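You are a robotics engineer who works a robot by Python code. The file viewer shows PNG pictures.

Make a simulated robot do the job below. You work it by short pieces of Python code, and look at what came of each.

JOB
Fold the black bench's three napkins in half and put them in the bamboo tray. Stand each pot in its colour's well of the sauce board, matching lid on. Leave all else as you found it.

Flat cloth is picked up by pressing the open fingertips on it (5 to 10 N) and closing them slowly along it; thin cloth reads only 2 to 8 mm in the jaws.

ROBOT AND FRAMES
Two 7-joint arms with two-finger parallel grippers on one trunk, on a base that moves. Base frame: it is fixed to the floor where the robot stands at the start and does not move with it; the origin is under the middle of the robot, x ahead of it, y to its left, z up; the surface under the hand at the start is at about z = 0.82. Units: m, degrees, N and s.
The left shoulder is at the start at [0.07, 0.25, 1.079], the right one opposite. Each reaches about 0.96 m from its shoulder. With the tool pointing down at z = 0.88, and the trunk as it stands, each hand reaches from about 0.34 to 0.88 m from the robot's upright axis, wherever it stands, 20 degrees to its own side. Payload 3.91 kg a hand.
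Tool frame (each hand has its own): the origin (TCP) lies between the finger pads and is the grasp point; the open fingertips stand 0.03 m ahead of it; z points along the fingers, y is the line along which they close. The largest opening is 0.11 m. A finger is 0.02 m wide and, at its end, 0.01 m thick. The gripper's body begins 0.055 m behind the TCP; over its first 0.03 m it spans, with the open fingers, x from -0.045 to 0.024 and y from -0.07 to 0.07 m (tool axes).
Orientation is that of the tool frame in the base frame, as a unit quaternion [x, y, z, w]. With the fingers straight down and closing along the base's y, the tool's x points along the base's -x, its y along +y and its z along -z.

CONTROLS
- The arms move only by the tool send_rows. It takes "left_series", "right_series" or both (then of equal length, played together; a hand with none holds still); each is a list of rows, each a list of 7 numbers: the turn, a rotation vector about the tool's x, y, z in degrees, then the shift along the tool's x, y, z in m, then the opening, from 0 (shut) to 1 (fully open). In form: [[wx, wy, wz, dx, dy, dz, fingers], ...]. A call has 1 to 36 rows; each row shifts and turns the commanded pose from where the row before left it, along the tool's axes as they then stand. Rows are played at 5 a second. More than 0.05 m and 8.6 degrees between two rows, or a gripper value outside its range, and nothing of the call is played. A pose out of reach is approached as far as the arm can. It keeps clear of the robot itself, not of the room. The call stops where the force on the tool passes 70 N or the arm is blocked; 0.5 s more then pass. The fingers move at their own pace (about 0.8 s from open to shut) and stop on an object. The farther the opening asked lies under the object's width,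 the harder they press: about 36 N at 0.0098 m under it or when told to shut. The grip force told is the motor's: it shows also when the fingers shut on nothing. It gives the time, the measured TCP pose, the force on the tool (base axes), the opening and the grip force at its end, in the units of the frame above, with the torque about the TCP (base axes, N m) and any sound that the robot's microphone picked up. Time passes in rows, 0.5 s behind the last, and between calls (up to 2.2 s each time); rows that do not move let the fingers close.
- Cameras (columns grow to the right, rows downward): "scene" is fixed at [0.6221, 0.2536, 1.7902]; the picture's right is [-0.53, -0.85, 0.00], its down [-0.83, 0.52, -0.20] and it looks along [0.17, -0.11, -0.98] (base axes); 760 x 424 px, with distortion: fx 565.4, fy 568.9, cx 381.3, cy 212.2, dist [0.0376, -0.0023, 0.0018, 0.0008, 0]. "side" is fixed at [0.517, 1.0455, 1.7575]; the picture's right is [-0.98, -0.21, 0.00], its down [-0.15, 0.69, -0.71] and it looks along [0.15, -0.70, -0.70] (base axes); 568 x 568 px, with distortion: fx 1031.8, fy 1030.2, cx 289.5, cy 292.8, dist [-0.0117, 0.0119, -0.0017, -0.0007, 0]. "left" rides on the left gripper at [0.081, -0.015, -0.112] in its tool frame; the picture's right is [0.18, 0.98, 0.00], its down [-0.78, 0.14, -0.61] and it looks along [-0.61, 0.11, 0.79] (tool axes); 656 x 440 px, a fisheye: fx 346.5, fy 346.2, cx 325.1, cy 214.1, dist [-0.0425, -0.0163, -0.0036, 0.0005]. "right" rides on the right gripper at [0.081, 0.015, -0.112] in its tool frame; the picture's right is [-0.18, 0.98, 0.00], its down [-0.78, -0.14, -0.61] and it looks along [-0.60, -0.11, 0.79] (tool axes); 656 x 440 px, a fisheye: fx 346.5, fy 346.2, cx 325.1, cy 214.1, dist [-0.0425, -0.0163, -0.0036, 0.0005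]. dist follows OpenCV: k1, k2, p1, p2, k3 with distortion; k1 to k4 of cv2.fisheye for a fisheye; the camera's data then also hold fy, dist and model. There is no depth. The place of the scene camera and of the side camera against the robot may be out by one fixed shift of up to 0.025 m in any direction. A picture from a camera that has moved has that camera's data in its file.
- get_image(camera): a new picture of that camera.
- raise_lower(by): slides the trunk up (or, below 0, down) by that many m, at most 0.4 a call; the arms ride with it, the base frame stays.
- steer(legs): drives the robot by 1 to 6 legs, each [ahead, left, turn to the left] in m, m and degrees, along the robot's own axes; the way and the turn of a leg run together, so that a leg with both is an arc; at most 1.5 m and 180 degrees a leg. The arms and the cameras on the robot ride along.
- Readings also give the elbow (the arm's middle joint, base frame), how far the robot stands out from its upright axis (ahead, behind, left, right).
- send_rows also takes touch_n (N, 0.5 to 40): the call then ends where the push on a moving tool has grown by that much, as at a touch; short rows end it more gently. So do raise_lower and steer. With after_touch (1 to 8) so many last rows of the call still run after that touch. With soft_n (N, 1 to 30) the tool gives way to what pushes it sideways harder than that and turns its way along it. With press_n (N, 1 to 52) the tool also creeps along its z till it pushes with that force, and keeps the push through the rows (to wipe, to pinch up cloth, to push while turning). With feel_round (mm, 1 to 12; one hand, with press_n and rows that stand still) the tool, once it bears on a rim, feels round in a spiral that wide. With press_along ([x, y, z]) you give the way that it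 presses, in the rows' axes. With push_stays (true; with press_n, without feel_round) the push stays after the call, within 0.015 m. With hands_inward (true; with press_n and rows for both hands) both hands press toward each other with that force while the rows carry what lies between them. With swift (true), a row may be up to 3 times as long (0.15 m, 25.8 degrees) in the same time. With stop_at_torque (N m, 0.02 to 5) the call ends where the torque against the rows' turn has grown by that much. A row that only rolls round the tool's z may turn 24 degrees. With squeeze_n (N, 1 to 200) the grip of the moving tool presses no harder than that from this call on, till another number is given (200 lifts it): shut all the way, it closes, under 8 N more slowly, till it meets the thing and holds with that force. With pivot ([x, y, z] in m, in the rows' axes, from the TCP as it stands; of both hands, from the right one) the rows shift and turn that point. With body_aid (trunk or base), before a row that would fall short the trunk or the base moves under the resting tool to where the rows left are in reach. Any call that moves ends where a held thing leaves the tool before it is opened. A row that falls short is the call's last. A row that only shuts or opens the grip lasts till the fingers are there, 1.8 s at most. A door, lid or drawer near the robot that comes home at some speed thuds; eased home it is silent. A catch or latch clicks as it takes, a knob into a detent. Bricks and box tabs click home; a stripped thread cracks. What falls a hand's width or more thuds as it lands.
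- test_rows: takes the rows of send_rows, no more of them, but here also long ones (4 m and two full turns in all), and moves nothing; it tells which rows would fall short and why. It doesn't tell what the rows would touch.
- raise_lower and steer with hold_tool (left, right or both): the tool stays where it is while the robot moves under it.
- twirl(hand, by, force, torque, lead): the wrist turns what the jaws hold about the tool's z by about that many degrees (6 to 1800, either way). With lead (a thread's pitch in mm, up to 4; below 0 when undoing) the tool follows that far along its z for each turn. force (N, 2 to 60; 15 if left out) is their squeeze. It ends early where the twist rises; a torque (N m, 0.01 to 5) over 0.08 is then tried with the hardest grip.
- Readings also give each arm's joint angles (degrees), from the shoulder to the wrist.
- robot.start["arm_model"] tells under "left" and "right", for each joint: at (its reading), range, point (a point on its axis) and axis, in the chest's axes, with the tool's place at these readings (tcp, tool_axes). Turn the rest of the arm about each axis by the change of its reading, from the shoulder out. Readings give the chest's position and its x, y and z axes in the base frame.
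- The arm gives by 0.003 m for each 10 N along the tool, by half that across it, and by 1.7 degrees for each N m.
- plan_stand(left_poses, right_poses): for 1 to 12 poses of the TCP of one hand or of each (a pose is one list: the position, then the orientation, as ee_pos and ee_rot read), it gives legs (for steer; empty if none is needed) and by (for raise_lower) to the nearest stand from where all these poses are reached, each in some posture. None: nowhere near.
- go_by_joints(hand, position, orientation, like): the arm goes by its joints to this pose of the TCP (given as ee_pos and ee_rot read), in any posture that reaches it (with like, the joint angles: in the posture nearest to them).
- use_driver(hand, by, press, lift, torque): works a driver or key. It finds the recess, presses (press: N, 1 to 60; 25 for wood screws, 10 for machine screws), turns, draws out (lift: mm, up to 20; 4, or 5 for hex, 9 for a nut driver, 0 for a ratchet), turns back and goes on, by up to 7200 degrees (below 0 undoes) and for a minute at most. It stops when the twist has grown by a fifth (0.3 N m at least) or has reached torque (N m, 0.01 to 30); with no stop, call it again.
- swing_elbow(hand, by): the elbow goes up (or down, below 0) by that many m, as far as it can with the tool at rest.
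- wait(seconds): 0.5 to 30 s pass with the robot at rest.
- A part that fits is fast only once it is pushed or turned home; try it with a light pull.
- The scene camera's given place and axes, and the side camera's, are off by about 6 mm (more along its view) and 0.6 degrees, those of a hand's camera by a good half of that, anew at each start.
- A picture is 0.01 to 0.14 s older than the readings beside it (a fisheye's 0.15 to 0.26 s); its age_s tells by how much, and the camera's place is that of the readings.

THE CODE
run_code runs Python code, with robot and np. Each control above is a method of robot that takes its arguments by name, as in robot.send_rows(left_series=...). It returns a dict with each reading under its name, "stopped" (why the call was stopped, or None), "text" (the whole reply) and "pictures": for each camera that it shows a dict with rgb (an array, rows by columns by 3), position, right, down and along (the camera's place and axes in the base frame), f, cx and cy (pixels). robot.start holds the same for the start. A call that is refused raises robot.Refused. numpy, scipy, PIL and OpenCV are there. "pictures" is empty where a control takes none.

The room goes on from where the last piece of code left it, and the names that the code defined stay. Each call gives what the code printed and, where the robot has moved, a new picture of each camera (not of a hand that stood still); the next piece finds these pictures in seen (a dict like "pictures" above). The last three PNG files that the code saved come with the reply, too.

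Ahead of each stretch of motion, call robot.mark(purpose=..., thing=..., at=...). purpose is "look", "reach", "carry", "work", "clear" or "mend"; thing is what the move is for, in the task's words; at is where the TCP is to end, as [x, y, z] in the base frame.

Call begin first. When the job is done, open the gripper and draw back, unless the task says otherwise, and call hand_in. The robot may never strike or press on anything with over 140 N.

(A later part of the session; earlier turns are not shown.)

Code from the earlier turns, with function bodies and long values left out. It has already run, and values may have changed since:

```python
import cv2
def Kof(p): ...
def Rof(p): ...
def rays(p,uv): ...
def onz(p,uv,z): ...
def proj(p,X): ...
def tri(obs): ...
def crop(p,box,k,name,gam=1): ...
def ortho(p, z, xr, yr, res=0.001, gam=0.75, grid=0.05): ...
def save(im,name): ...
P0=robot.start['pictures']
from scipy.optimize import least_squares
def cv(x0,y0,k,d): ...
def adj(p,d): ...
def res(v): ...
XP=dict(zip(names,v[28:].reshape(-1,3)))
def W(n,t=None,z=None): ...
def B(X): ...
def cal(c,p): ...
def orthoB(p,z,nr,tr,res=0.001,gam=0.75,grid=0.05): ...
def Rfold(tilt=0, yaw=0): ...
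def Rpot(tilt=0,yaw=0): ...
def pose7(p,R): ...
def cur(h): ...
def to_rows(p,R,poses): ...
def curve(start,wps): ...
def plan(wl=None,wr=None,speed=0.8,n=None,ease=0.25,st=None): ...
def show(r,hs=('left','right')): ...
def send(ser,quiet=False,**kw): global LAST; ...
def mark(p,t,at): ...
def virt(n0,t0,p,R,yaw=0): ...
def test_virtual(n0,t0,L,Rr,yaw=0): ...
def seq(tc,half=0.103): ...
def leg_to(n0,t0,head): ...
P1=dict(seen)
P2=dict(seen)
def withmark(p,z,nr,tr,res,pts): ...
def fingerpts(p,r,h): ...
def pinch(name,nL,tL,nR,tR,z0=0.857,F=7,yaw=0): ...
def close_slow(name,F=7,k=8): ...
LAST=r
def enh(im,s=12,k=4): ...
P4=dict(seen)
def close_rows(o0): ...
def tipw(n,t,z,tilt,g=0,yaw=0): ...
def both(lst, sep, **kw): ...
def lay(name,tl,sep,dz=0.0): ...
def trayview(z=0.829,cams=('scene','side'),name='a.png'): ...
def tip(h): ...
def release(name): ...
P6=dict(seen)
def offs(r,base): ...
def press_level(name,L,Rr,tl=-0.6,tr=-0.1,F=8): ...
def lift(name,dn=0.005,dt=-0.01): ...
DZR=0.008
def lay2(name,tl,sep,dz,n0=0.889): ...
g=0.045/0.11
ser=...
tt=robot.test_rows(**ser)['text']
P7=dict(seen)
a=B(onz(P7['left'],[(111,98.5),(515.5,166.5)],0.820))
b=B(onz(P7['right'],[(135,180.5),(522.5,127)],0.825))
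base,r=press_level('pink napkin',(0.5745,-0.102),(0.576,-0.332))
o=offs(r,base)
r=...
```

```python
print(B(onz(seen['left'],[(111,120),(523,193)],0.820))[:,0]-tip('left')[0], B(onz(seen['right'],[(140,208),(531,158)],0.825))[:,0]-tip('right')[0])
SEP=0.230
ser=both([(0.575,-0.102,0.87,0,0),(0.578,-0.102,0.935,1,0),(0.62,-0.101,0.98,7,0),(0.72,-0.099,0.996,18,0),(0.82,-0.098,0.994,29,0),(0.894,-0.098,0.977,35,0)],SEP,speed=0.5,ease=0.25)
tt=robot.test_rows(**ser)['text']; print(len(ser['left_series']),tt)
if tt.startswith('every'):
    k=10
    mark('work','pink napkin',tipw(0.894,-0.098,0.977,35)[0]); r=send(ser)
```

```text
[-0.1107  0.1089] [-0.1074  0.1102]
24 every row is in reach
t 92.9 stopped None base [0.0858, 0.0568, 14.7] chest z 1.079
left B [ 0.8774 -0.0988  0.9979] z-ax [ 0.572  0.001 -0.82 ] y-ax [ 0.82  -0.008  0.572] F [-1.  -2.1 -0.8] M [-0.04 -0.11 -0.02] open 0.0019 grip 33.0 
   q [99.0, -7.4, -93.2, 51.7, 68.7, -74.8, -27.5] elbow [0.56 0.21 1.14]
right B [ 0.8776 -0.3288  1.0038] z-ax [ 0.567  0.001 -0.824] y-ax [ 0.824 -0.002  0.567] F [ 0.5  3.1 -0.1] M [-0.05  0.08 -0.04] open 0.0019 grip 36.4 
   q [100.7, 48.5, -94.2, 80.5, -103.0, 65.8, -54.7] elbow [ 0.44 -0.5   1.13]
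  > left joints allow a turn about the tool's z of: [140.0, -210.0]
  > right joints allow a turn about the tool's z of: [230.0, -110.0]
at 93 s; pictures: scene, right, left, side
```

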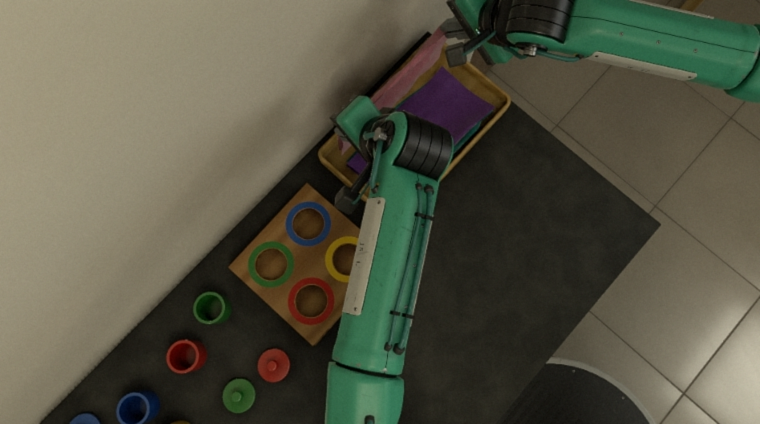

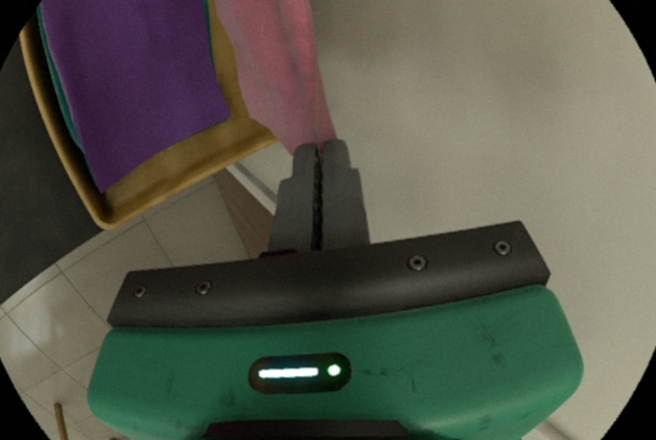

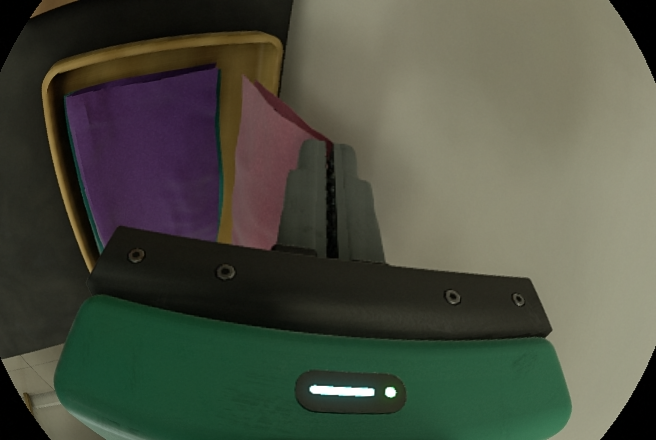

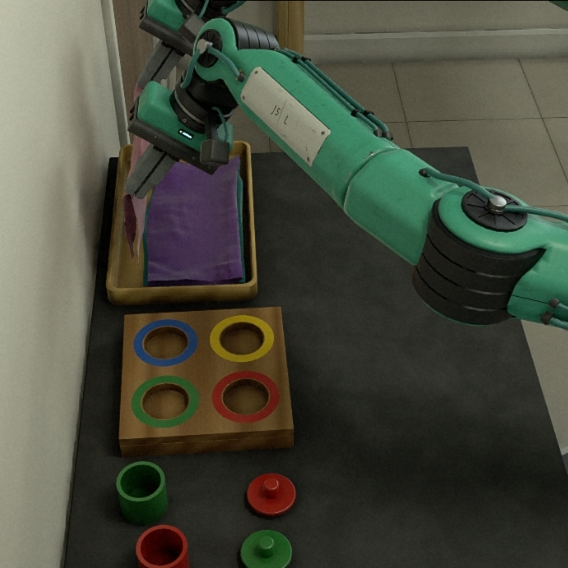

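```python
tl=-0.099; sep=0.227; dz=0.009
lst=[(0.890,tl,0.938+dz,35,0),(0.878,tl,0.913+dz,35,0),(0.853,tl,0.881+dz,34,0),(0.823,tl,0.855+dz,31,0),(0.800,tl,0.841+dz,23,0)]
ser=plan([tipw(*a) for a in lst],[tipw(n+0.003,t-sep,z+DZR,a,g) for n,t,z,a,g in lst],speed=0.32)
tt=robot.test_rows(**ser)['text']; print(tt)
if tt.startswith('every'):
    wl=[tipw(0.785,tl,0.828+dz,12)]; wr=[tipw(0.790,tl-sep,0.836+dz,12)]
    mark('carry','pink napkin',wl[0][0]); r=send(ser,quiet=True)
    if r['stopped']: show(r)
    else: r=send(plan(wl,wr,n=4),touch_n=4)
```

```text
every row is in reach
t 98.2 stopped None base [0.0858, 0.0568, 14.7] chest z 1.0786
left B [ 0.7795 -0.0995  0.8658] z-ax [ 0.205  0.004 -0.979] y-ax [0.979 0.    0.205] F [-0.5  0.2  0. ] M [-0.03 -0.07  0.  ] open 0.0019 grip 33.1 
   q [89.9, -4.6, -93.9, 60.8, 80.7, -81.7, -23.2] elbow [0.56 0.23 1.08]
right B [ 0.7837 -0.3261  0.8751] z-ax [ 0.201 -0.001 -0.98 ] y-ax [ 0.98  -0.001  0.201] F [0.2 0.4 0.2] M [-0.05 -0.01 -0.01] open 0.0019 grip 36.1 
   q [95.6, 51.6, -100.3, 87.4, -93.5, 74.8, -53.4] elbow [ 0.43 -0.52  1.1 ]
  > left joints allow a turn about the tool's z of: [140.0, -200.0]
  > right joints allow a turn about the tool's z of: [220.0, -110.0]
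at 98 s; pictures: scene, right, left, side
```

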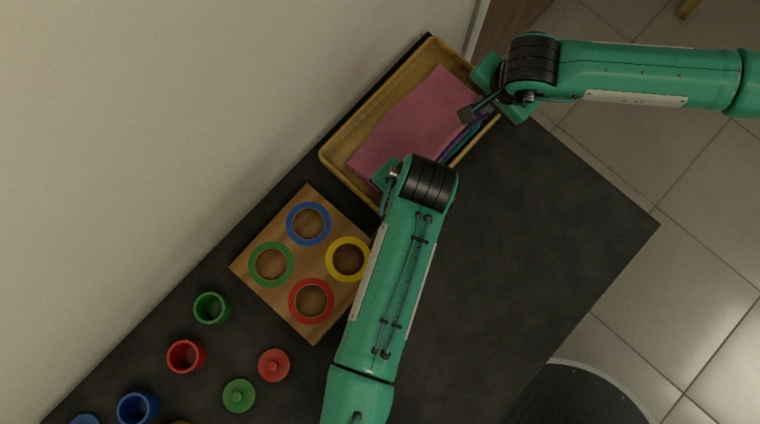

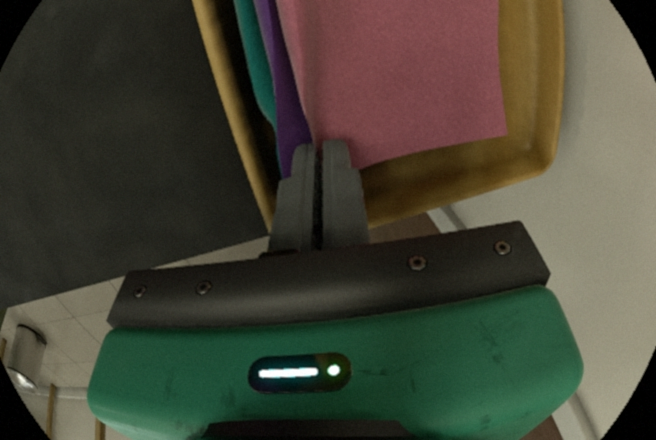

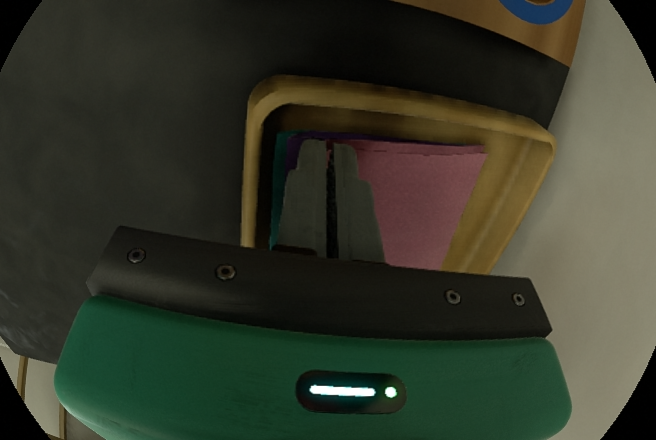

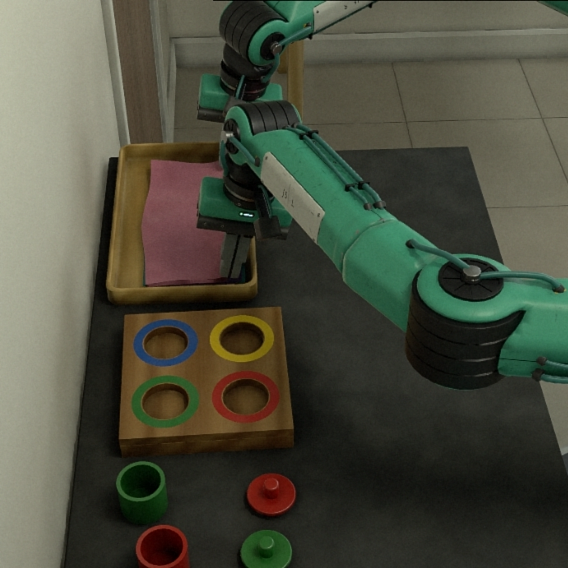

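```python
r=release('pink napkin')
```

```text
t 100.3 stopped None base [0.0858, 0.0568, 14.7] chest z 1.0785
left B [ 0.7731 -0.0956  0.9389] z-ax [ 0.005 -0.004 -1.   ] y-ax [1.    0.002 0.005] F [-0.8  0.1  0.2] M [-0.01 -0.11 -0.01] open 0.0449 grip 0.1 
   q [93.2, -6.9, -86.2, 52.2, 90.1, -94.1, -30.6] elbow [0.56 0.21 1.1 ]
right B [ 0.7782 -0.3224  0.9475] z-ax [ 0.005  0.004 -1.   ] y-ax [ 1.    -0.001  0.005] F [ 0.2  0.4 -0.2] M [-0.05  0.03 -0.01] open 0.0449 grip 0.1 
   q [100.6, 47.3, -97.5, 79.6, -83.2, 91.0, -58.2] elbow [ 0.45 -0.5   1.13]
  > left joints allow a turn about the tool's z of: [140.0, -200.0]
  > right joints allow a turn about the tool's z of: [230.0, -110.0]
at 100 s; pictures: scene, right, left, side
```

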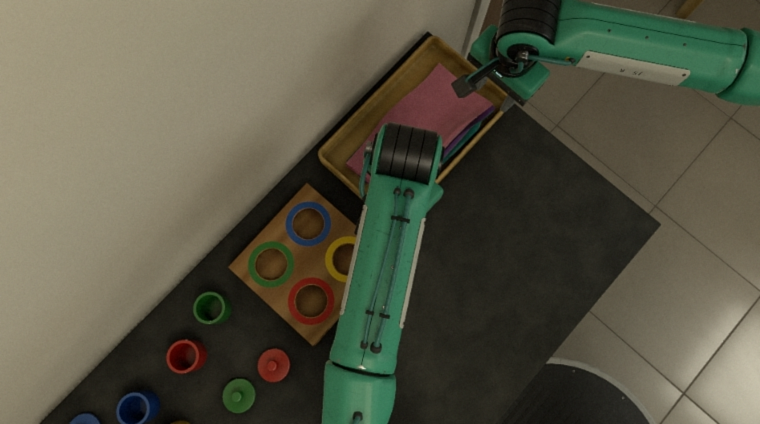

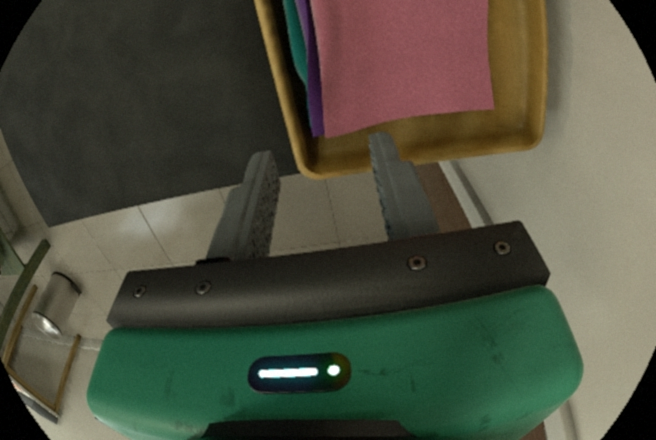

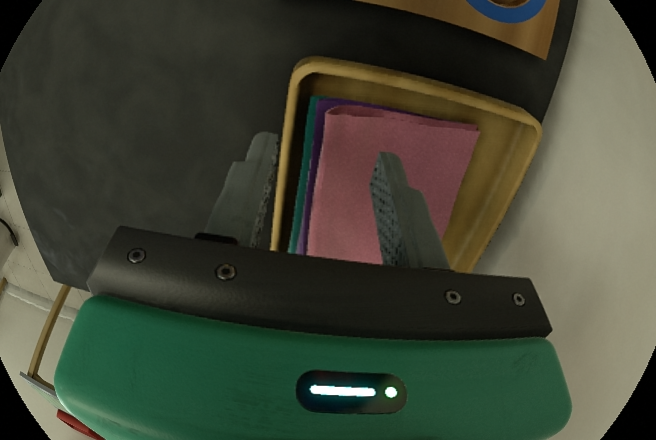

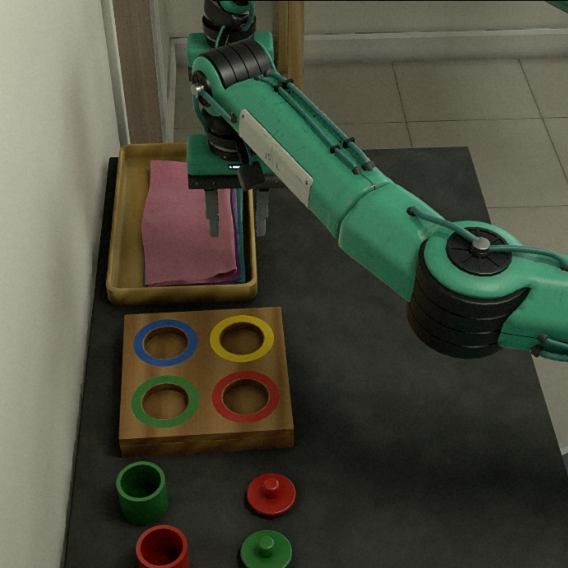

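```python
from scipy.ndimage import map_coordinates, gaussian_filter, gaussian_filter1d
def circ(c,r,ang,nrm=(0,0)):
    # c in bench frame; ang in rad from +n toward +t ; nrm: slopes dz/dn, dz/dt
    d=np.c_[np.cos(ang),np.sin(ang)]*r
    return W(np.c_[c[0]+d[:,0],c[1]+d[:,1],c[2]+d@np.array(nrm)])
def edges(p,c,r,ang,w=3.0,feat=None,sign=0,nrm=(0,0)):
    uv=proj(p,circ(c,r,ang,nrm)); tg=proj(p,circ(c,r,ang+0.01,nrm))-uv; nn=np.c_[tg[:,1],-tg[:,0]]; nn/=np.linalg.norm(nn,axis=1,keepdims=True)
    out=proj(p,circ(c,r*1.02,ang,nrm))-uv; nn*=np.sign((nn*out).sum(1))[:,None]
    s=np.arange(-w-1,w+1.01,0.125); Q=uv[:,None,:]+s[None,:,None]*nn[:,None,:]
    im=p['rgb'].astype(float)
    if feat is not None: im=feat(im)[...,None]
    pr=np.stack([map_coordinates(gaussian_filter(im[...,k],0.6),[Q[...,1],Q[...,0]],order=3) for k in range(im.shape[2])],-1)
    gd=gaussian_filter1d(pr,3,axis=1,order=1)*8
    g=np.linalg.norm(gd,axis=2) if sign==0 else sign*gd[...,0]
    g[:,np.abs(s)>w]=0; i=g.argmax(1); st=g.max(1)
    ok=(np.abs(s[i])<w-0.2)&(uv[:,0]>2)&(uv[:,1]>2)&(uv[:,0]<im.shape[1]-3)&(uv[:,1]<im.shape[0]-3)&(st>max(1.5,0.25*np.median(st)))
    return (uv+s[i][:,None]*nn)[ok],nn[ok],ang[ok]
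def fitc(views,c,r,free='ntzr',ws=(3,2,1.5),feat=None,sign=0,ret=False):
    # views: list of (pic,(a0,a1) degrees)
    x=np.r_[c,r].astype(float); idx=['ntzr'.index(k) for k in free]
    for w in ws:
        E=[(p,)+edges(p,x[:3],x[3],np.radians(np.arange(a[0],a[1],4.0)),w,feat,sign) for p,a in views]
        def f(v):
            y=x.copy(); y[idx]=v
            return np.concatenate([((proj(p,circ(y[:3],y[3],an))-q)*nn).sum(1) for p,q,nn,an in E if len(an)])
        s=least_squares(f,x[idx],loss='cauchy',f_scale=0.35,x_scale=0.001); x[idx]=s.x
    e=f(s.x); return x,np.median(np.abs(e)).round(2),(np.abs(e)<0.6).mean().round(2)
FE={'R':lambda i:i[...,0]-1.6*i[...,1],'G':lambda i:i[...,1]-i[...,0],'B':lambda i:i[...,2]-i[...,0],'Y':lambda i:i[...,1]-i[...,2]}
SC=cal('scene',P0['scene']);SD=cal('side',P0['side']);A=(0,360)
WELL={}
for k in'BGRY':
    c=B(XP['w'+k]); o=fitc([(SC,A),(SD,A)],c,0.038,feat=FE[k],sign=-1); i=fitc([(SC,A),(SD,A)],c,0.027,feat=FE[k],sign=1)
    print(k,o,i); WELL[k]=o[0][:3]
    if k!='G': print('   right cam',fitc([(P1['right'],A)],c,0.038,'ntr',feat=FE[k],sign=-1),fitc([(P1['right'],A)],c,0.027,'ntr',feat=FE[k],sign=1))
print('potG',fitc([(SC,A),(SD,A)],B(XP['potG']),0.0245,feat=lambda i:i[...,1],sign=-1),fitc([(SC,A),(SD,A)],B(XP['potG']),0.020,feat=lambda i:i[...,1],sign=1))
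print('potR',fitc([(SC,A),(SD,A)],B(XP['potR']),0.0245,feat=lambda i:i[...,0],sign=-1),fitc([(SC,A),(SD,A)],B(XP['potR']),0.020,feat=lambda i:i[...,0],sign=1))
print('lidR',fitc([(SC,A),(SD,A)],[0.743,0.2344,0.827],0.025,feat=lambda i:i[...,0],sign=-1))
print('potB',fitc([(SC,A)],[0.85,0.416,0.8613],0.0245,'ntr',ws=(5,3,2),feat=lambda i:i[...,2],sign=-1))
save(np.hstack([orthoB(P4['right'],0.828,(0.70,0.80),(0.19,0.35),0.0002,gam=0.5,grid=0.02),orthoB(P2['left'],0.826,(0.745,0.845),(0.40,0.56),0.0002,gam=0.6,grid=0.02)]),'a.png')
crop(P4['right'],(550,40,650,230),6,'b.png',0.5); crop(P4['left'],(510,150,656,350),6,'c.png',0.5)
```

```text
B (array([0.8603, 0.032 , 0.8522, 0.0379]), np.float64(0.12), np.float64(1.0)) (array([0.8603, 0.032 , 0.8523, 0.0274]), np.float64(0.0), np.float64(1.0))
   right cam (array([0.8619, 0.029 , 0.851 , 0.0385]), np.float64(0.12), np.float64(1.0)) (array([0.8619, 0.029 , 0.851 , 0.0278]), np.float64(0.12), np.float64(1.0))
G (array([0.8575, 0.1218, 0.8516, 0.0378]), np.float64(0.12), np.float64(1.0)) (array([0.8575, 0.1219, 0.8519, 0.0274]), np.float64(0.12), np.float64(1.0))
R (array([0.7676, 0.1191, 0.8517, 0.0378]), np.float64(0.12), np.float64(1.0)) (array([0.7675, 0.1191, 0.8519, 0.0278]), np.float64(0.12), np.float64(1.0))
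   right cam (array([0.7678, 0.1176, 0.8508, 0.0383]), np.float64(0.11), np.float64(1.0)) (array([0.7679, 0.1177, 0.8508, 0.0281]), np.float64(0.13), np.float64(1.0))
Y (array([0.7704, 0.0292, 0.8522, 0.038 ]), np.float64(0.12), np.float64(1.0)) (array([0.7705, 0.0291, 0.8519, 0.0269]), np.float64(0.01), np.float64(1.0))
   right cam (array([0.7706, 0.0264, 0.8509, 0.0386]), np.float64(0.11), np.float64(1.0)) (array([0.7706, 0.0264, 0.8509, 0.0274]), np.float64(0.12), np.float64(1.0))
potG (array([0.8779, 0.2372, 0.8621, 0.0251]), np.float64(0.12), np.float64(1.0)) (array([0.8779, 0.2372, 0.862 , 0.0206]), np.float64(0.12), np.float64(1.0))
potR (array([0.8532, 0.3162, 0.8617, 0.0252]), np.float64(0.12), np.float64(0.99)) (array([0.8532, 0.3162, 0.8617, 0.0206]), np.float64(0.12), np.float64(1.0))
lidR (array([0.7429, 0.2344, 0.8276, 0.0259]), np.float64(0.12), np.float64(1.0))
potB (array([0.8508, 0.4202, 0.8613, 0.0251]), np.float64(0.02), np.float64(1.0))
Traceback (most recent call last):
  File "code46", line 40, in <module>
    save(np.hstack([orthoB(P4['right'],0.828,(0.70,0.80),(0.19,0.35),0.0002,gam=0.5,grid=0.02),orthoB(P2['left'],0.826,(0.745,0.845),(0.40,0.56),0.0002,gam=0.6,grid=0.02)]),'a.png')
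         ~~~~~~~~~^^^^^^^^^^^^^^^^^^^^^^^^^^^^^^^^^^^^^^^^^^^^^^^^^^^^^^^^^^^^^^^^^^^^^^^^^^^^^^^^^^^^^^^^^^^^^^^^^^^^^^^^^^^^^^^^^^^^^^^^^^^^^^^^^^^^^^^^^^^^^^^^^^^^^^^^^^
ValueError: all the input array dimensions except for the concatenation axis must match exactly, but along dimension 0, the array at index 0 has size 501 and the array at index 1 has size 500
at 100 s; pictures: none, as the robot has not moved
```

```python
crop(P4['right'],(550,40,650,230),6,'b.png',0.5); crop(P4['left'],(510,150,656,350),6,'c.png',0.5)
crop(P6['left'],(540,20,656,200),6,'a.png',0.5)
print('potY',fitc([(P2['left'],(-130,150))],[0.772,0.418,0.8605],0.025,'nt',ws=(6,3,2),feat=lambda i:i[...,0],sign=-1),fitc([(P1['right'],A)],[0.774,0.416,0.8615],0.025,'nt',ws=(4,3,2),feat=lambda i:i[...,0],sign=-1))
print('potB',fitc([(P1['right'],A)],[0.851,0.42,0.8615],0.025,'nt',ws=(4,3,2),feat=lambda i:i[...,2],sign=-1))
print('lidY',fitc([(P2['left'],(-80,80))],[0.793,0.506,0.827],0.026,'nt',ws=(6,3,2),feat=lambda i:i[...,0],sign=-1),fitc([(P2['left'],A)],[0.793,0.506,0.827],0.026,'nt',ws=(6,3,2),feat=lambda i:i[...,0],sign=-1))
print('lidB',fitc([(P1['right'],(-90,180))],[0.885,0.508,0.8276],0.026,'nt',ws=(4,3,2),feat=lambda i:i[...,2],sign=-1),fitc([(SC,(-90,40))],[0.885,0.508,0.8276],0.026,'nt',ws=(4,3,2),feat=lambda i:i[...,2],sign=-1))
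print('lidG',fitc([(SC,A)],[0.75,0.305,0.8276],0.026,'nt',feat=lambda i:i[...,1],sign=-1))
```

```text
potY (array([0.7767, 0.4153, 0.8605, 0.025 ]), np.float64(0.12), np.float64(0.98)) (array([0.7757, 0.4135, 0.8615, 0.025 ]), np.float64(0.13), np.float64(0.7))
potB (array([0.8517, 0.4205, 0.8615, 0.025 ]), np.float64(0.25), np.float64(0.7))
lidY (array([0.7944, 0.5084, 0.827 , 0.026 ]), np.float64(0.12), np.float64(1.0)) (array([0.7944, 0.5085, 0.827 , 0.026 ]), np.float64(0.16), np.float64(0.84))
lidB (array([0.8919, 0.5046, 0.8276, 0.026 ]), np.float64(0.25), np.float64(0.95)) (array([0.8905, 0.5047, 0.8276, 0.026 ]), np.float64(0.09), np.float64(1.0))
lidG (array([0.7505, 0.3049, 0.8276, 0.026 ]), np.float64(0.06), np.float64(1.0))
at 100 s; pictures: b.png, c.png, a.png
```

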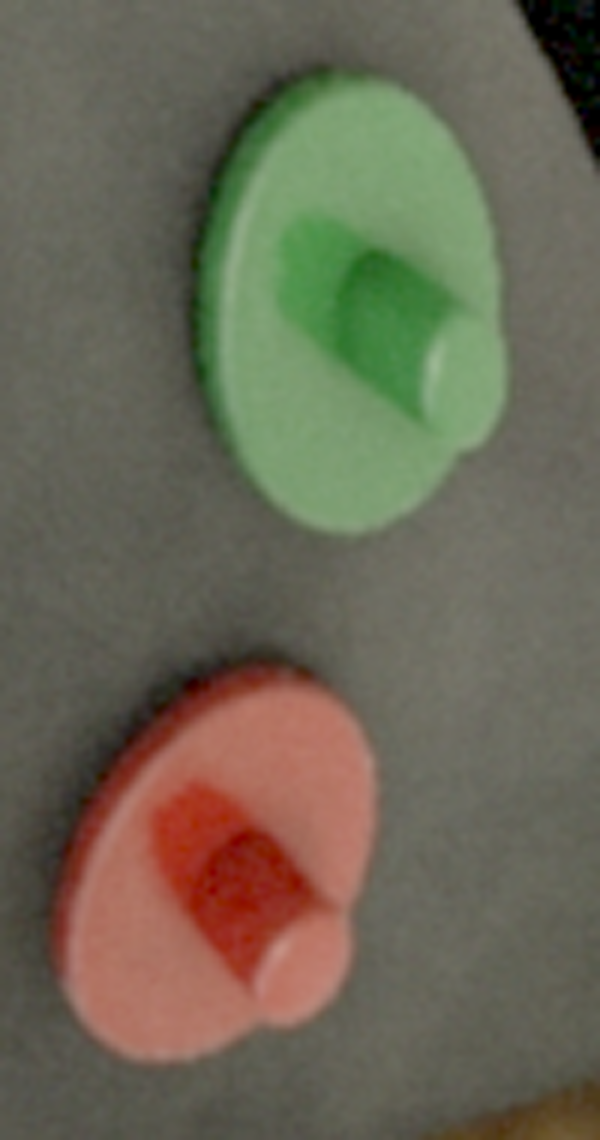

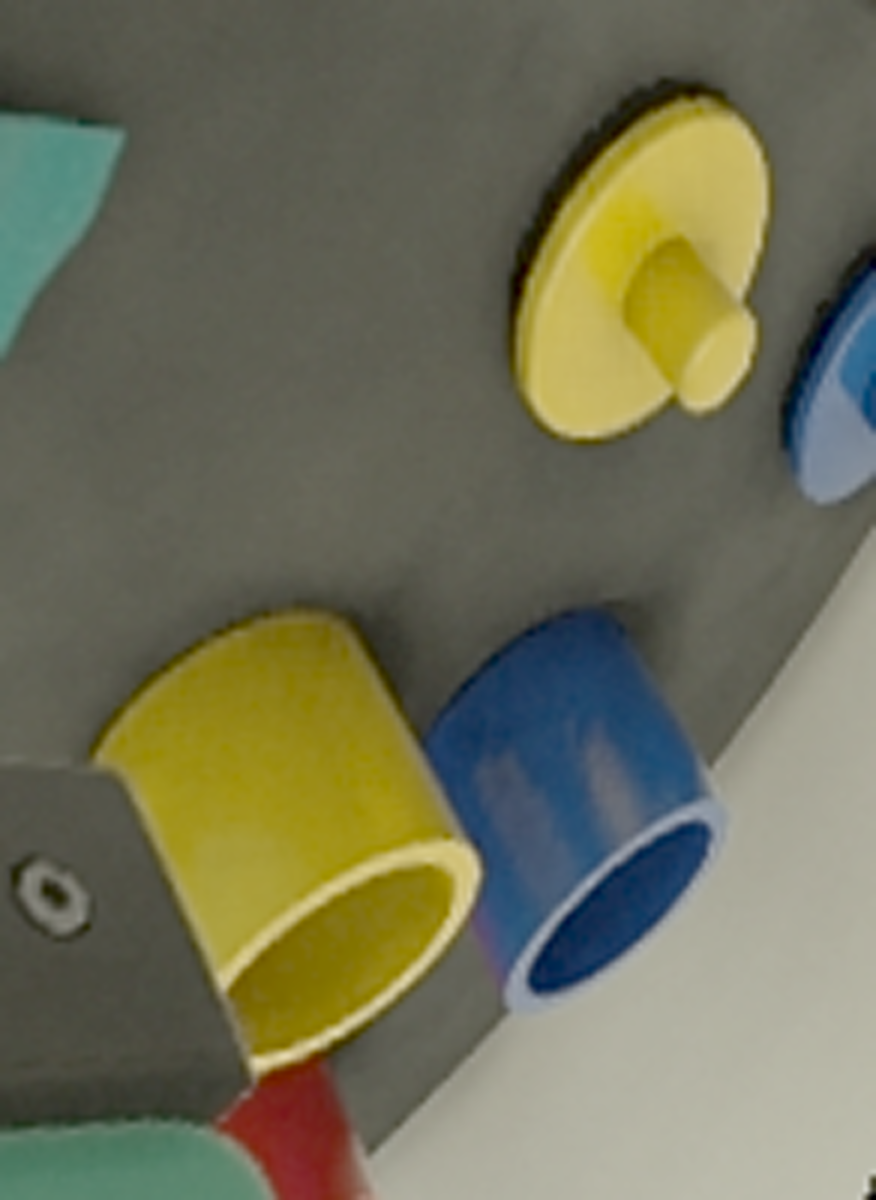

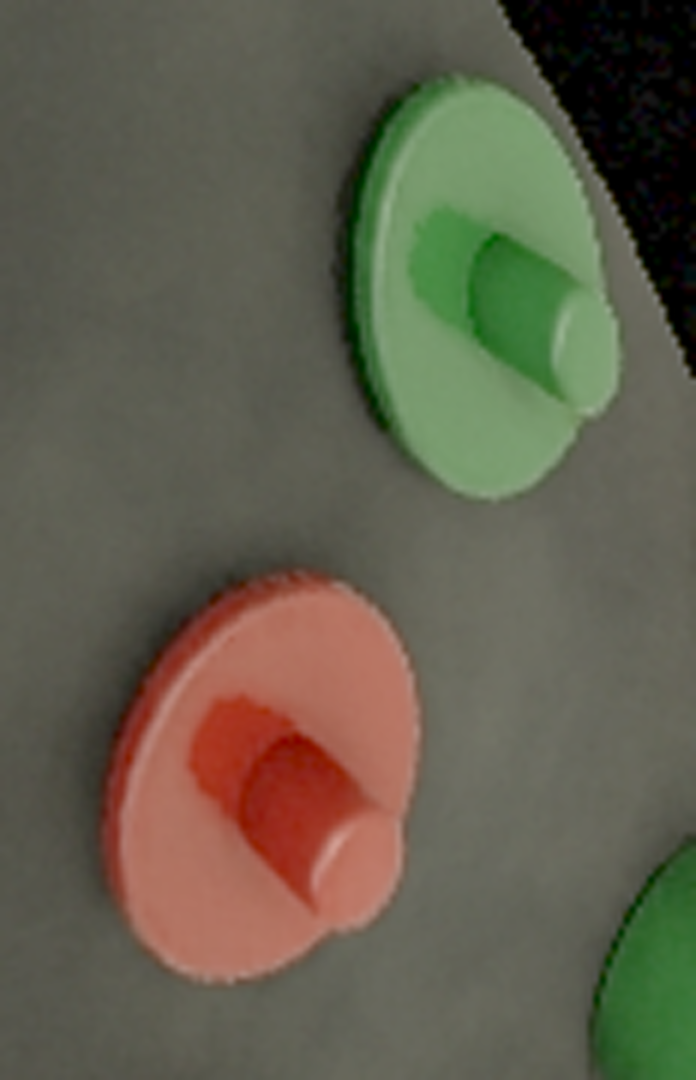

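```python
POT={'G':(0.8779,0.2372),'R':(0.8532,0.3162),'B':(0.8510,0.4203),'Y':(0.7755,0.4145)}
LID={'R':(0.7429,0.2344),'G':(0.7505,0.3049),'Y':(0.793,0.505),'B':(0.8907,0.5047)}
NAME={'G':'green','R':'red','B':'blue','Y':'yellow'}
TI=15
def tp(n,t,z,o,tilt=TI,yaw=0):
    R=Rpot(tilt,yaw); return (W(n,t,z)-0.03*R[:,2],R,o/0.11)
def go(wl,wr=None,speed=0.8,quiet=False,n=None,**kw):
    ser=plan(wl,wr,speed=speed,n=n); tt=robot.test_rows(**ser)['text']
    if not tt.startswith('every'): raise RuntimeError(tt)
    return send(ser,quiet=quiet,**kw)
n,t=POT['G']
mark('reach','green pot',tp(n+0.003,t,0.839,0.068)[0])
r=go([tp(0.82,0.10,0.915,0.058,8,-38),tp(n+0.001,t,0.878,0.068)],[(W(0.67,-0.315,0.97),Rfold(),0.7),(W(0.56,-0.30,0.98),Rfold(),1.0)])
```

```text
t 104.6 stopped None base [0.0858, 0.0568, 14.7] chest z 1.0787
left B [0.8715 0.2377 0.9071] z-ax [ 0.255  0.004 -0.967] y-ax [0.006 1.    0.005] F [-0.8  0.2 -0.2] M [-0.03 -0.11  0.  ] open 0.067 grip 0.1 
   q [90.8, 29.9, -89.2, 70.4, 80.2, -80.1, 41.1] elbow [0.52 0.46 1.09]
right B [ 0.5601 -0.3001  0.9799] z-ax [ 0.004 -0.002 -1.   ] y-ax [1.    0.004 0.004] F [-0.   0.3 -0.1] M [-0.04  0.   -0.01] open 0.1089 grip 0.0 
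   q [107.5, 68.8, -94.7, 122.2, -78.8, 96.3, -36.6] elbow [ 0.32 -0.58  1.13]
  > left joints allow a turn about the tool's z of: [210.0, -130.0]
  > right joints allow a turn about the tool's z of: [210.0, -130.0]
at 105 s; pictures: scene, right, left, side
```

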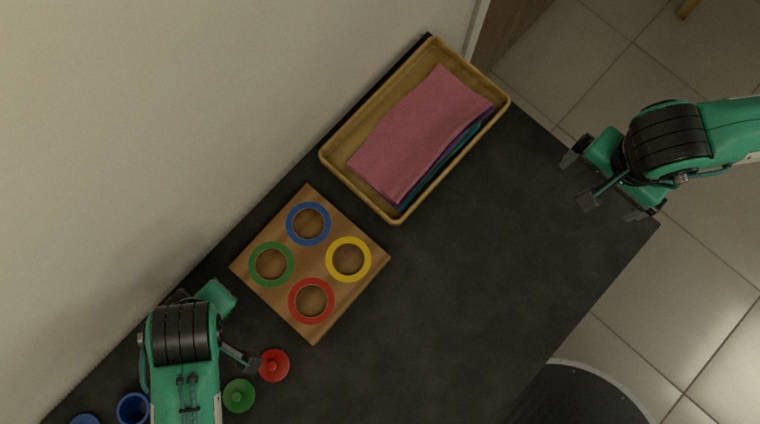

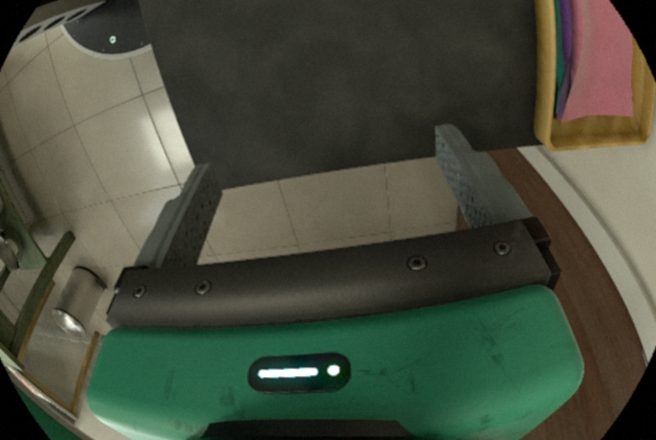

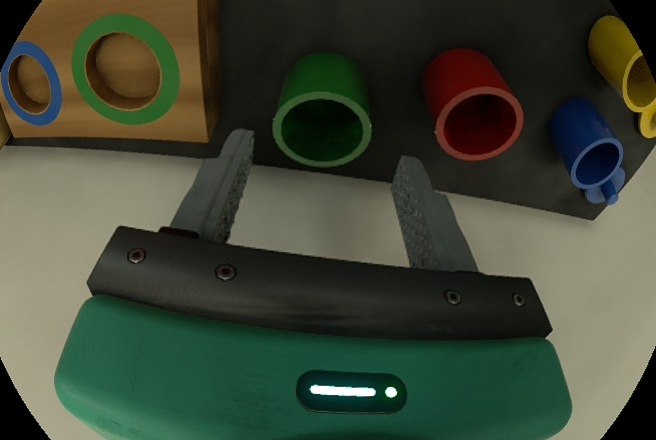

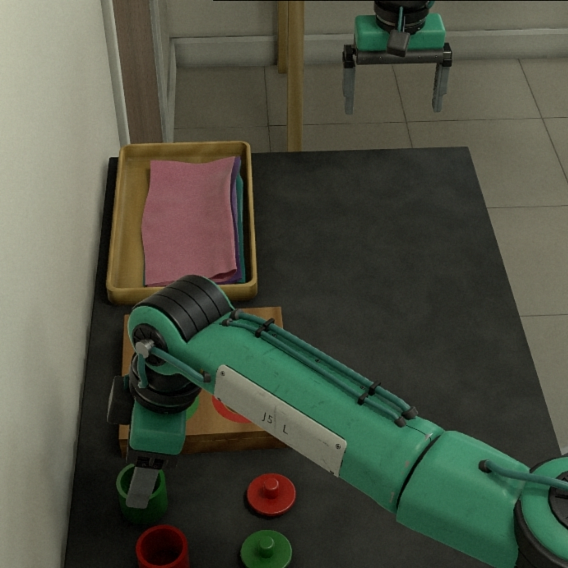

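```python
Q1=dict(seen); L=Q1['left']
CH={'R':lambda i:i[...,0],'G':lambda i:i[...,1],'B':lambda i:i[...,2],'Y':lambda i:i[...,0]}
def drawc(p,cs,box=(0,0,656,280),k=2.5,name='a.png',gam=0.6):
    x0,y0,x1,y1=box
    im=cv2.resize((255*(p['rgb'][y0:y1,x0:x1]/255.)**gam).astype(np.uint8),None,fx=k,fy=k,interpolation=cv2.INTER_CUBIC)
    for c in cs:
        if len(c)==4: uv=proj(p,circ(c[:3],c[3],np.radians(np.arange(0,360,10))))
        else: uv=proj(p,W(c))
        for u,v in uv: cv2.circle(im,(int((u-x0+.5)*k),int((v-y0+.5)*k)),1,(255,0,255),-1)
    save(im,name)
cs=[]
for k in'GR':
    o=fitc([(L,A)],[*POT[k],0.859],0.025,'ntz',ws=(10,6,3,2),feat=CH[k],sign=-1); i=fitc([(L,A)],o[0][:3],0.0206,'ntz',feat=CH[k],sign=1); print('pot',k,o,i); cs+=[o[0],i[0]]
for k in'GB':
    o=fitc([(L,A)],WELL[k]-[0,0,0.003],0.038,'ntz',ws=(10,6,3,2),feat=FE[k],sign=-1); i=fitc([(L,A)],o[0][:3],0.0275,'ntz',feat=FE[k],sign=1); print('well',k,o,i); cs+=[o[0],i[0]]
P,R=cur('left'); o=LAST['left_opening']/2
cs+=[B(P+R@np.array([x,y,0.03])) for y in(-o,o) for x in(-0.01,0.01)]
drawc(L,cs); trayview(0.838,name='b.png'); crop(seen['side'],(100,130,270,310),6,'c.png',0.6)
```

```text
pot G (array([0.8748, 0.2346, 0.8571, 0.025 ]), np.float64(0.25), np.float64(0.92)) (array([0.8741, 0.2345, 0.8579, 0.0206]), np.float64(0.13), np.float64(0.99))
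pot R (array([0.8499, 0.314 , 0.857 , 0.025 ]), np.float64(0.25), np.float64(0.97)) (array([0.8494, 0.3135, 0.8579, 0.0206]), np.float64(0.13), np.float64(1.0))
well G (array([0.8545, 0.1186, 0.8467, 0.038 ]), np.float64(0.24), np.float64(1.0)) (array([0.8549, 0.1183, 0.8463, 0.0275]), np.float64(0.14), np.float64(1.0))
well B (array([0.8581, 0.0277, 0.8464, 0.038 ]), np.float64(0.14), np.float64(0.96)) (array([0.8579, 0.0276, 0.8466, 0.0275]), np.float64(0.13), np.float64(1.0))
at 105 s; pictures: a.png, b.png, c.png
```

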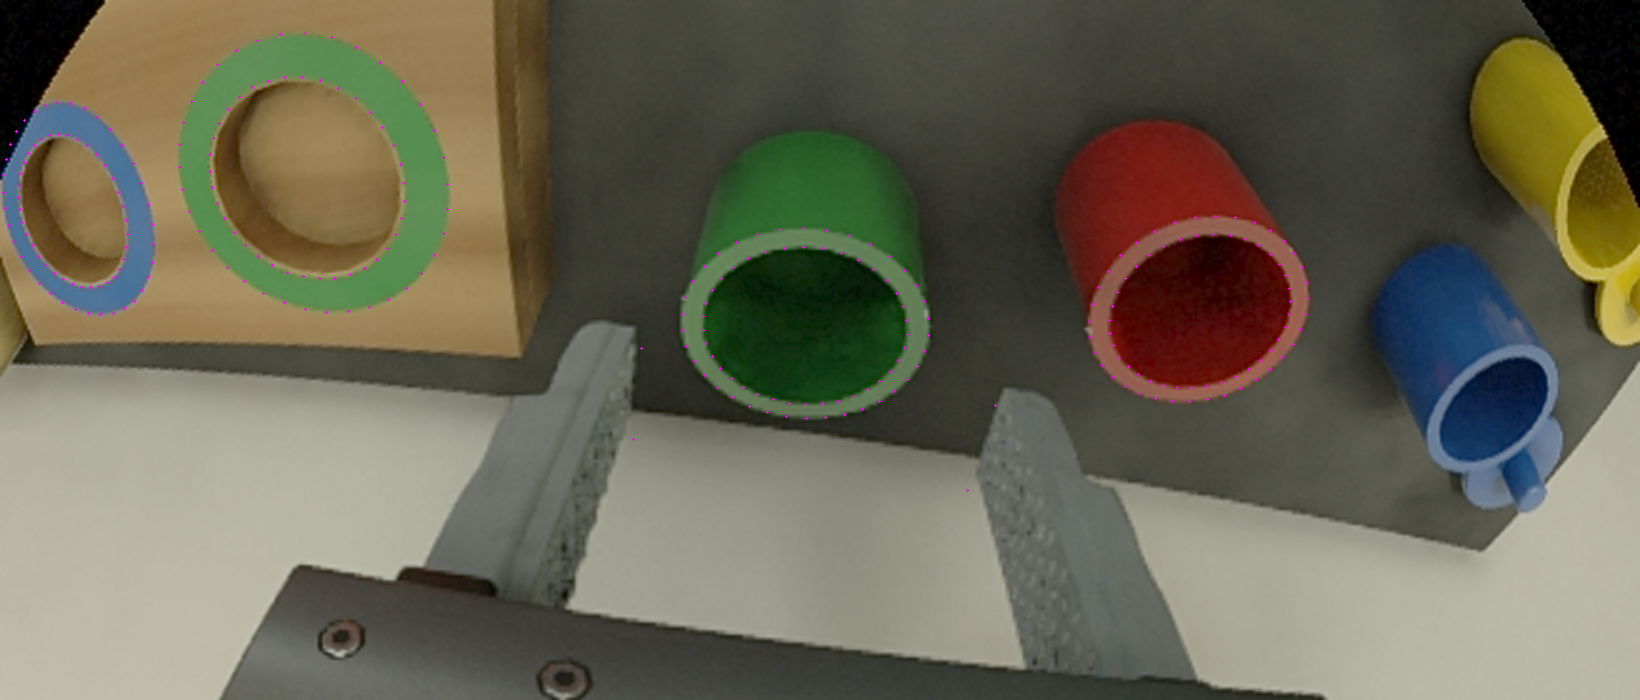

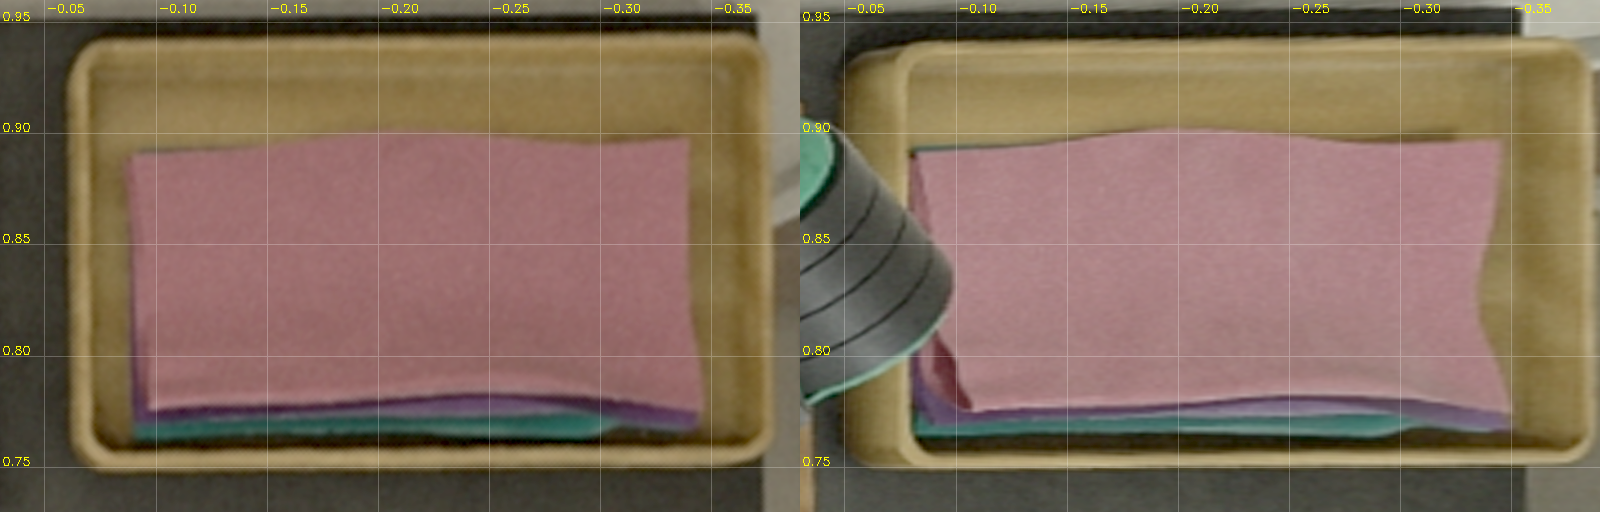

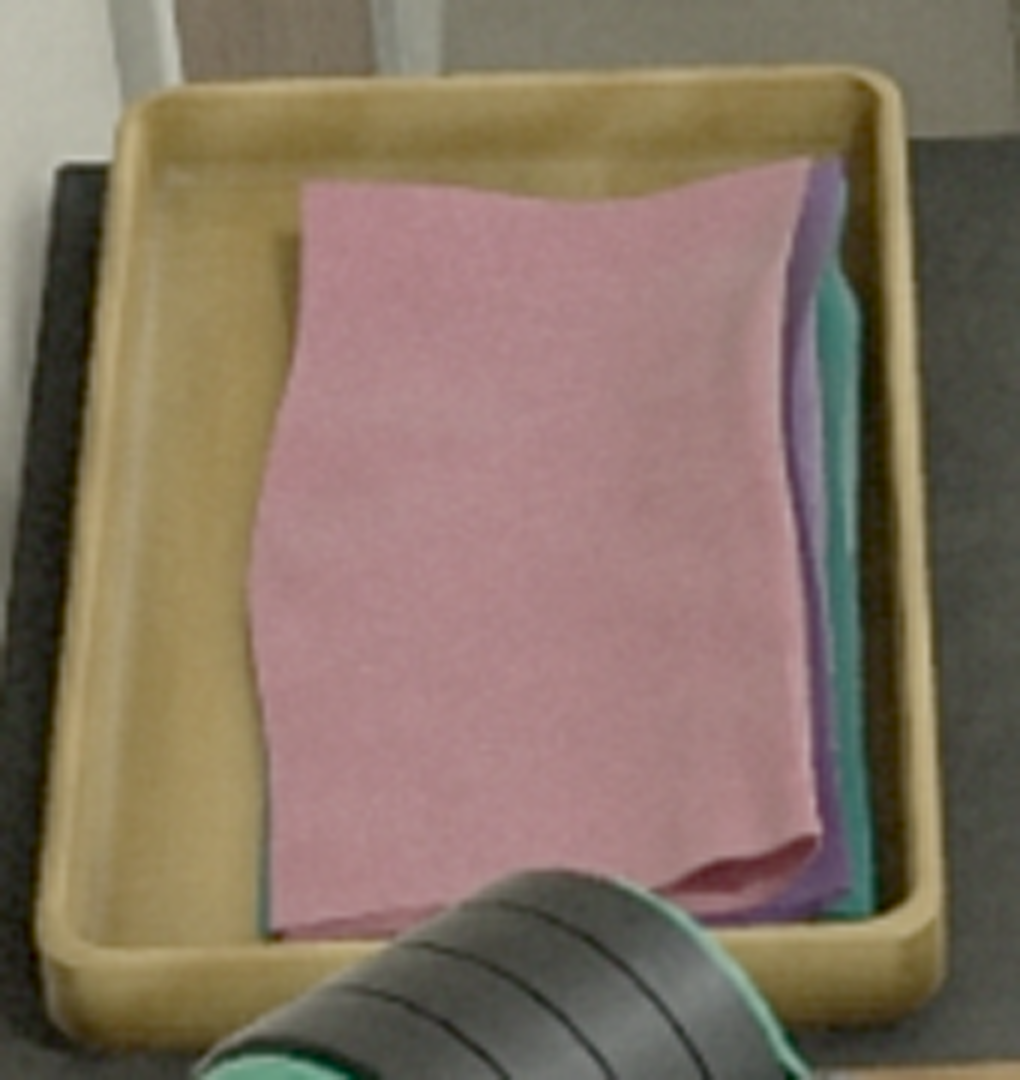

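```python
def grab(name,n,t,z,o,sq=20,k=4):
    mark('reach',name,tp(n,t,z,o)[0])
    n0,t0,z0=tip('left')
    ser=plan([tp(n-0.0005,t,z+(z0-z)*0.55,o),tp(n,t,z,o)],n=k)
    ser['left_series']+=[[0,0,0,0,0,0,o/0.11],[0,0,0,0,0,0,0.0]]
    return send(ser,squeeze_n=sq)
r=grab('green pot',0.880,0.2345,0.838,0.067)
```

```text
t 106.8 stopped None base [0.0858, 0.0568, 14.7] chest z 1.0787
left B [0.8719 0.2346 0.8673] z-ax [ 0.26   0.    -0.966] y-ax [-0.003  1.    -0.001] F [0.1 0.1 0.1] M [-0.02  0.01  0.  ] open 0.049 grip 17.2 
   q [87.5, 29.7, -89.4, 70.3, 78.0, -77.1, 42.4] elbow [0.53 0.46 1.06]
  > left_mean force: [-0.26, -0.02, 0.13]
  > right_mean force: [-0.11, 0.33, -0.05]
  > left joints allow a turn about the tool's z of: [210.0, -130.0]
at 107 s; pictures: scene, left, side
```

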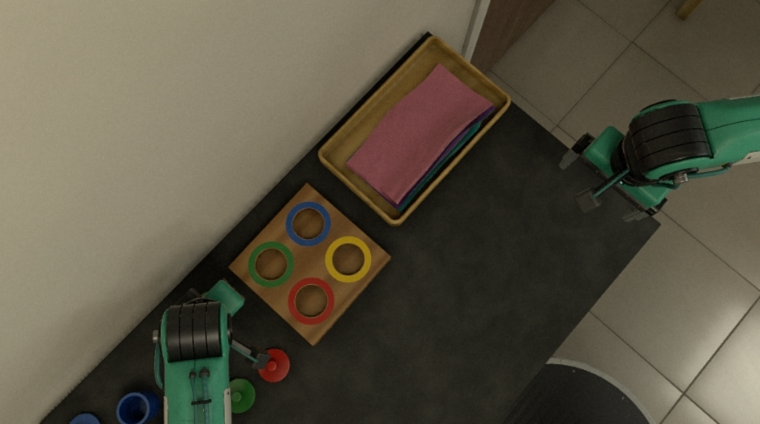

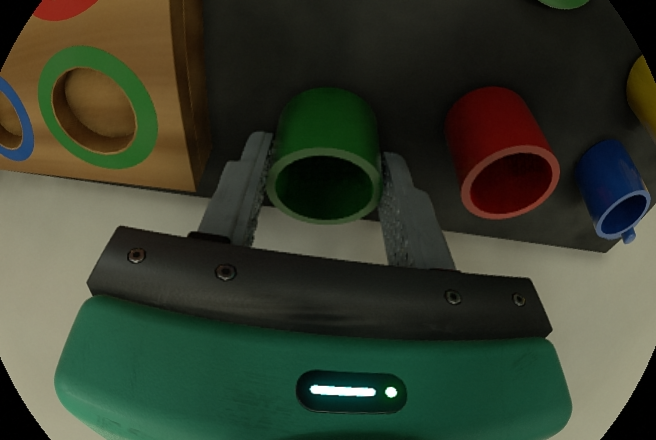

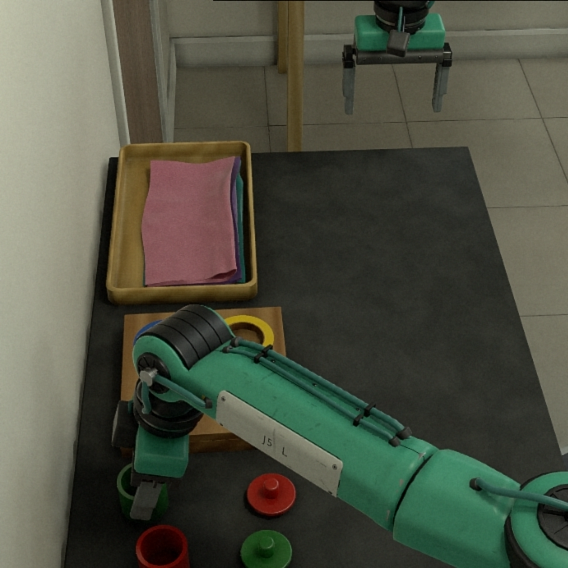

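```python
def potfit(L,k,c,ang=A,ws=(8,5,3,2)):
    i=fitc([(L,ang)],c,0.025,'ntz',ws=ws,feat=CH[k],sign=-1); i2=fitc([(L,ang)],i[0][:3],0.0206,'ntz',feat=CH[k],sign=1)
    return (i[0][:3]+i2[0][:3])/2,i,i2
def wellfit(L,k,ang=A,ws=(8,5,3,2)):
    return fitc([(L,ang)],WELL[k]+[-0.003,-0.003,-0.005],0.038,'ntz',ws=ws,feat=FE[k],sign=-1)
L=seen['left']
pc,a,b=potfit(L,'G',[0.8745,0.2345,0.8575]); w=wellfit(L,'G'); print(a,b,w)
HELD=pc-tip('left'); print('held',HELD); ZG=tip('left')[2]
drawc(L,[a[0],b[0],w[0]])
def carry(name,tgt,zc,via=None,speed=0.7):
    n0,t0,z0=tip('left'); n,t,z=tgt; d=np.hypot(n-n0,t-t0); f=min(0.25,0.025/d)
    wl=[tp(n0,t0,z0+0.6*(zc-z0),0),tp(n0+(n-n0)*f,t0+(t-t0)*f,zc,0)]+([tp(*via,0)] if via else [])+[tp(n-(n-n0)*f,t-(t-t0)*f,zc,0),tp(n,t,z,0)]
    mark('carry',name,wl[-1][0]); return go(wl,speed=speed)
tg=w[0][:2]-HELD[:2]
r=carry('green pot',(*tg,ZG+0.039),ZG+0.05,speed=0.55)
```

```text
(array([0.8746, 0.2339, 0.8574, 0.025 ]), np.float64(0.23), np.float64(0.84)) (array([0.8738, 0.2338, 0.858 , 0.0206]), np.float64(0.15), np.float64(0.98)) (array([0.8547, 0.1192, 0.8465, 0.038 ]), np.float64(0.35), np.float64(0.93))
held [-0.0055 -0.0008  0.0194]
t 108.8 stopped None base [0.0858, 0.0568, 14.7] chest z 1.0752
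left B [0.8526 0.119  0.9063] z-ax [ 0.258  0.    -0.966] y-ax [-0.003  1.    -0.   ] F [-0.5  0.4 -0.9] M [-0.04 -0.05  0.  ] open 0.0489 grip 17.6 
   q [91.1, 19.5, -89.1, 70.6, 78.6, -82.0, 52.2] elbow [0.55 0.4  1.08]
  > left joints allow a turn about the tool's z of: [220.0, -120.0]
at 109 s; pictures: scene, left, side, a.png
```

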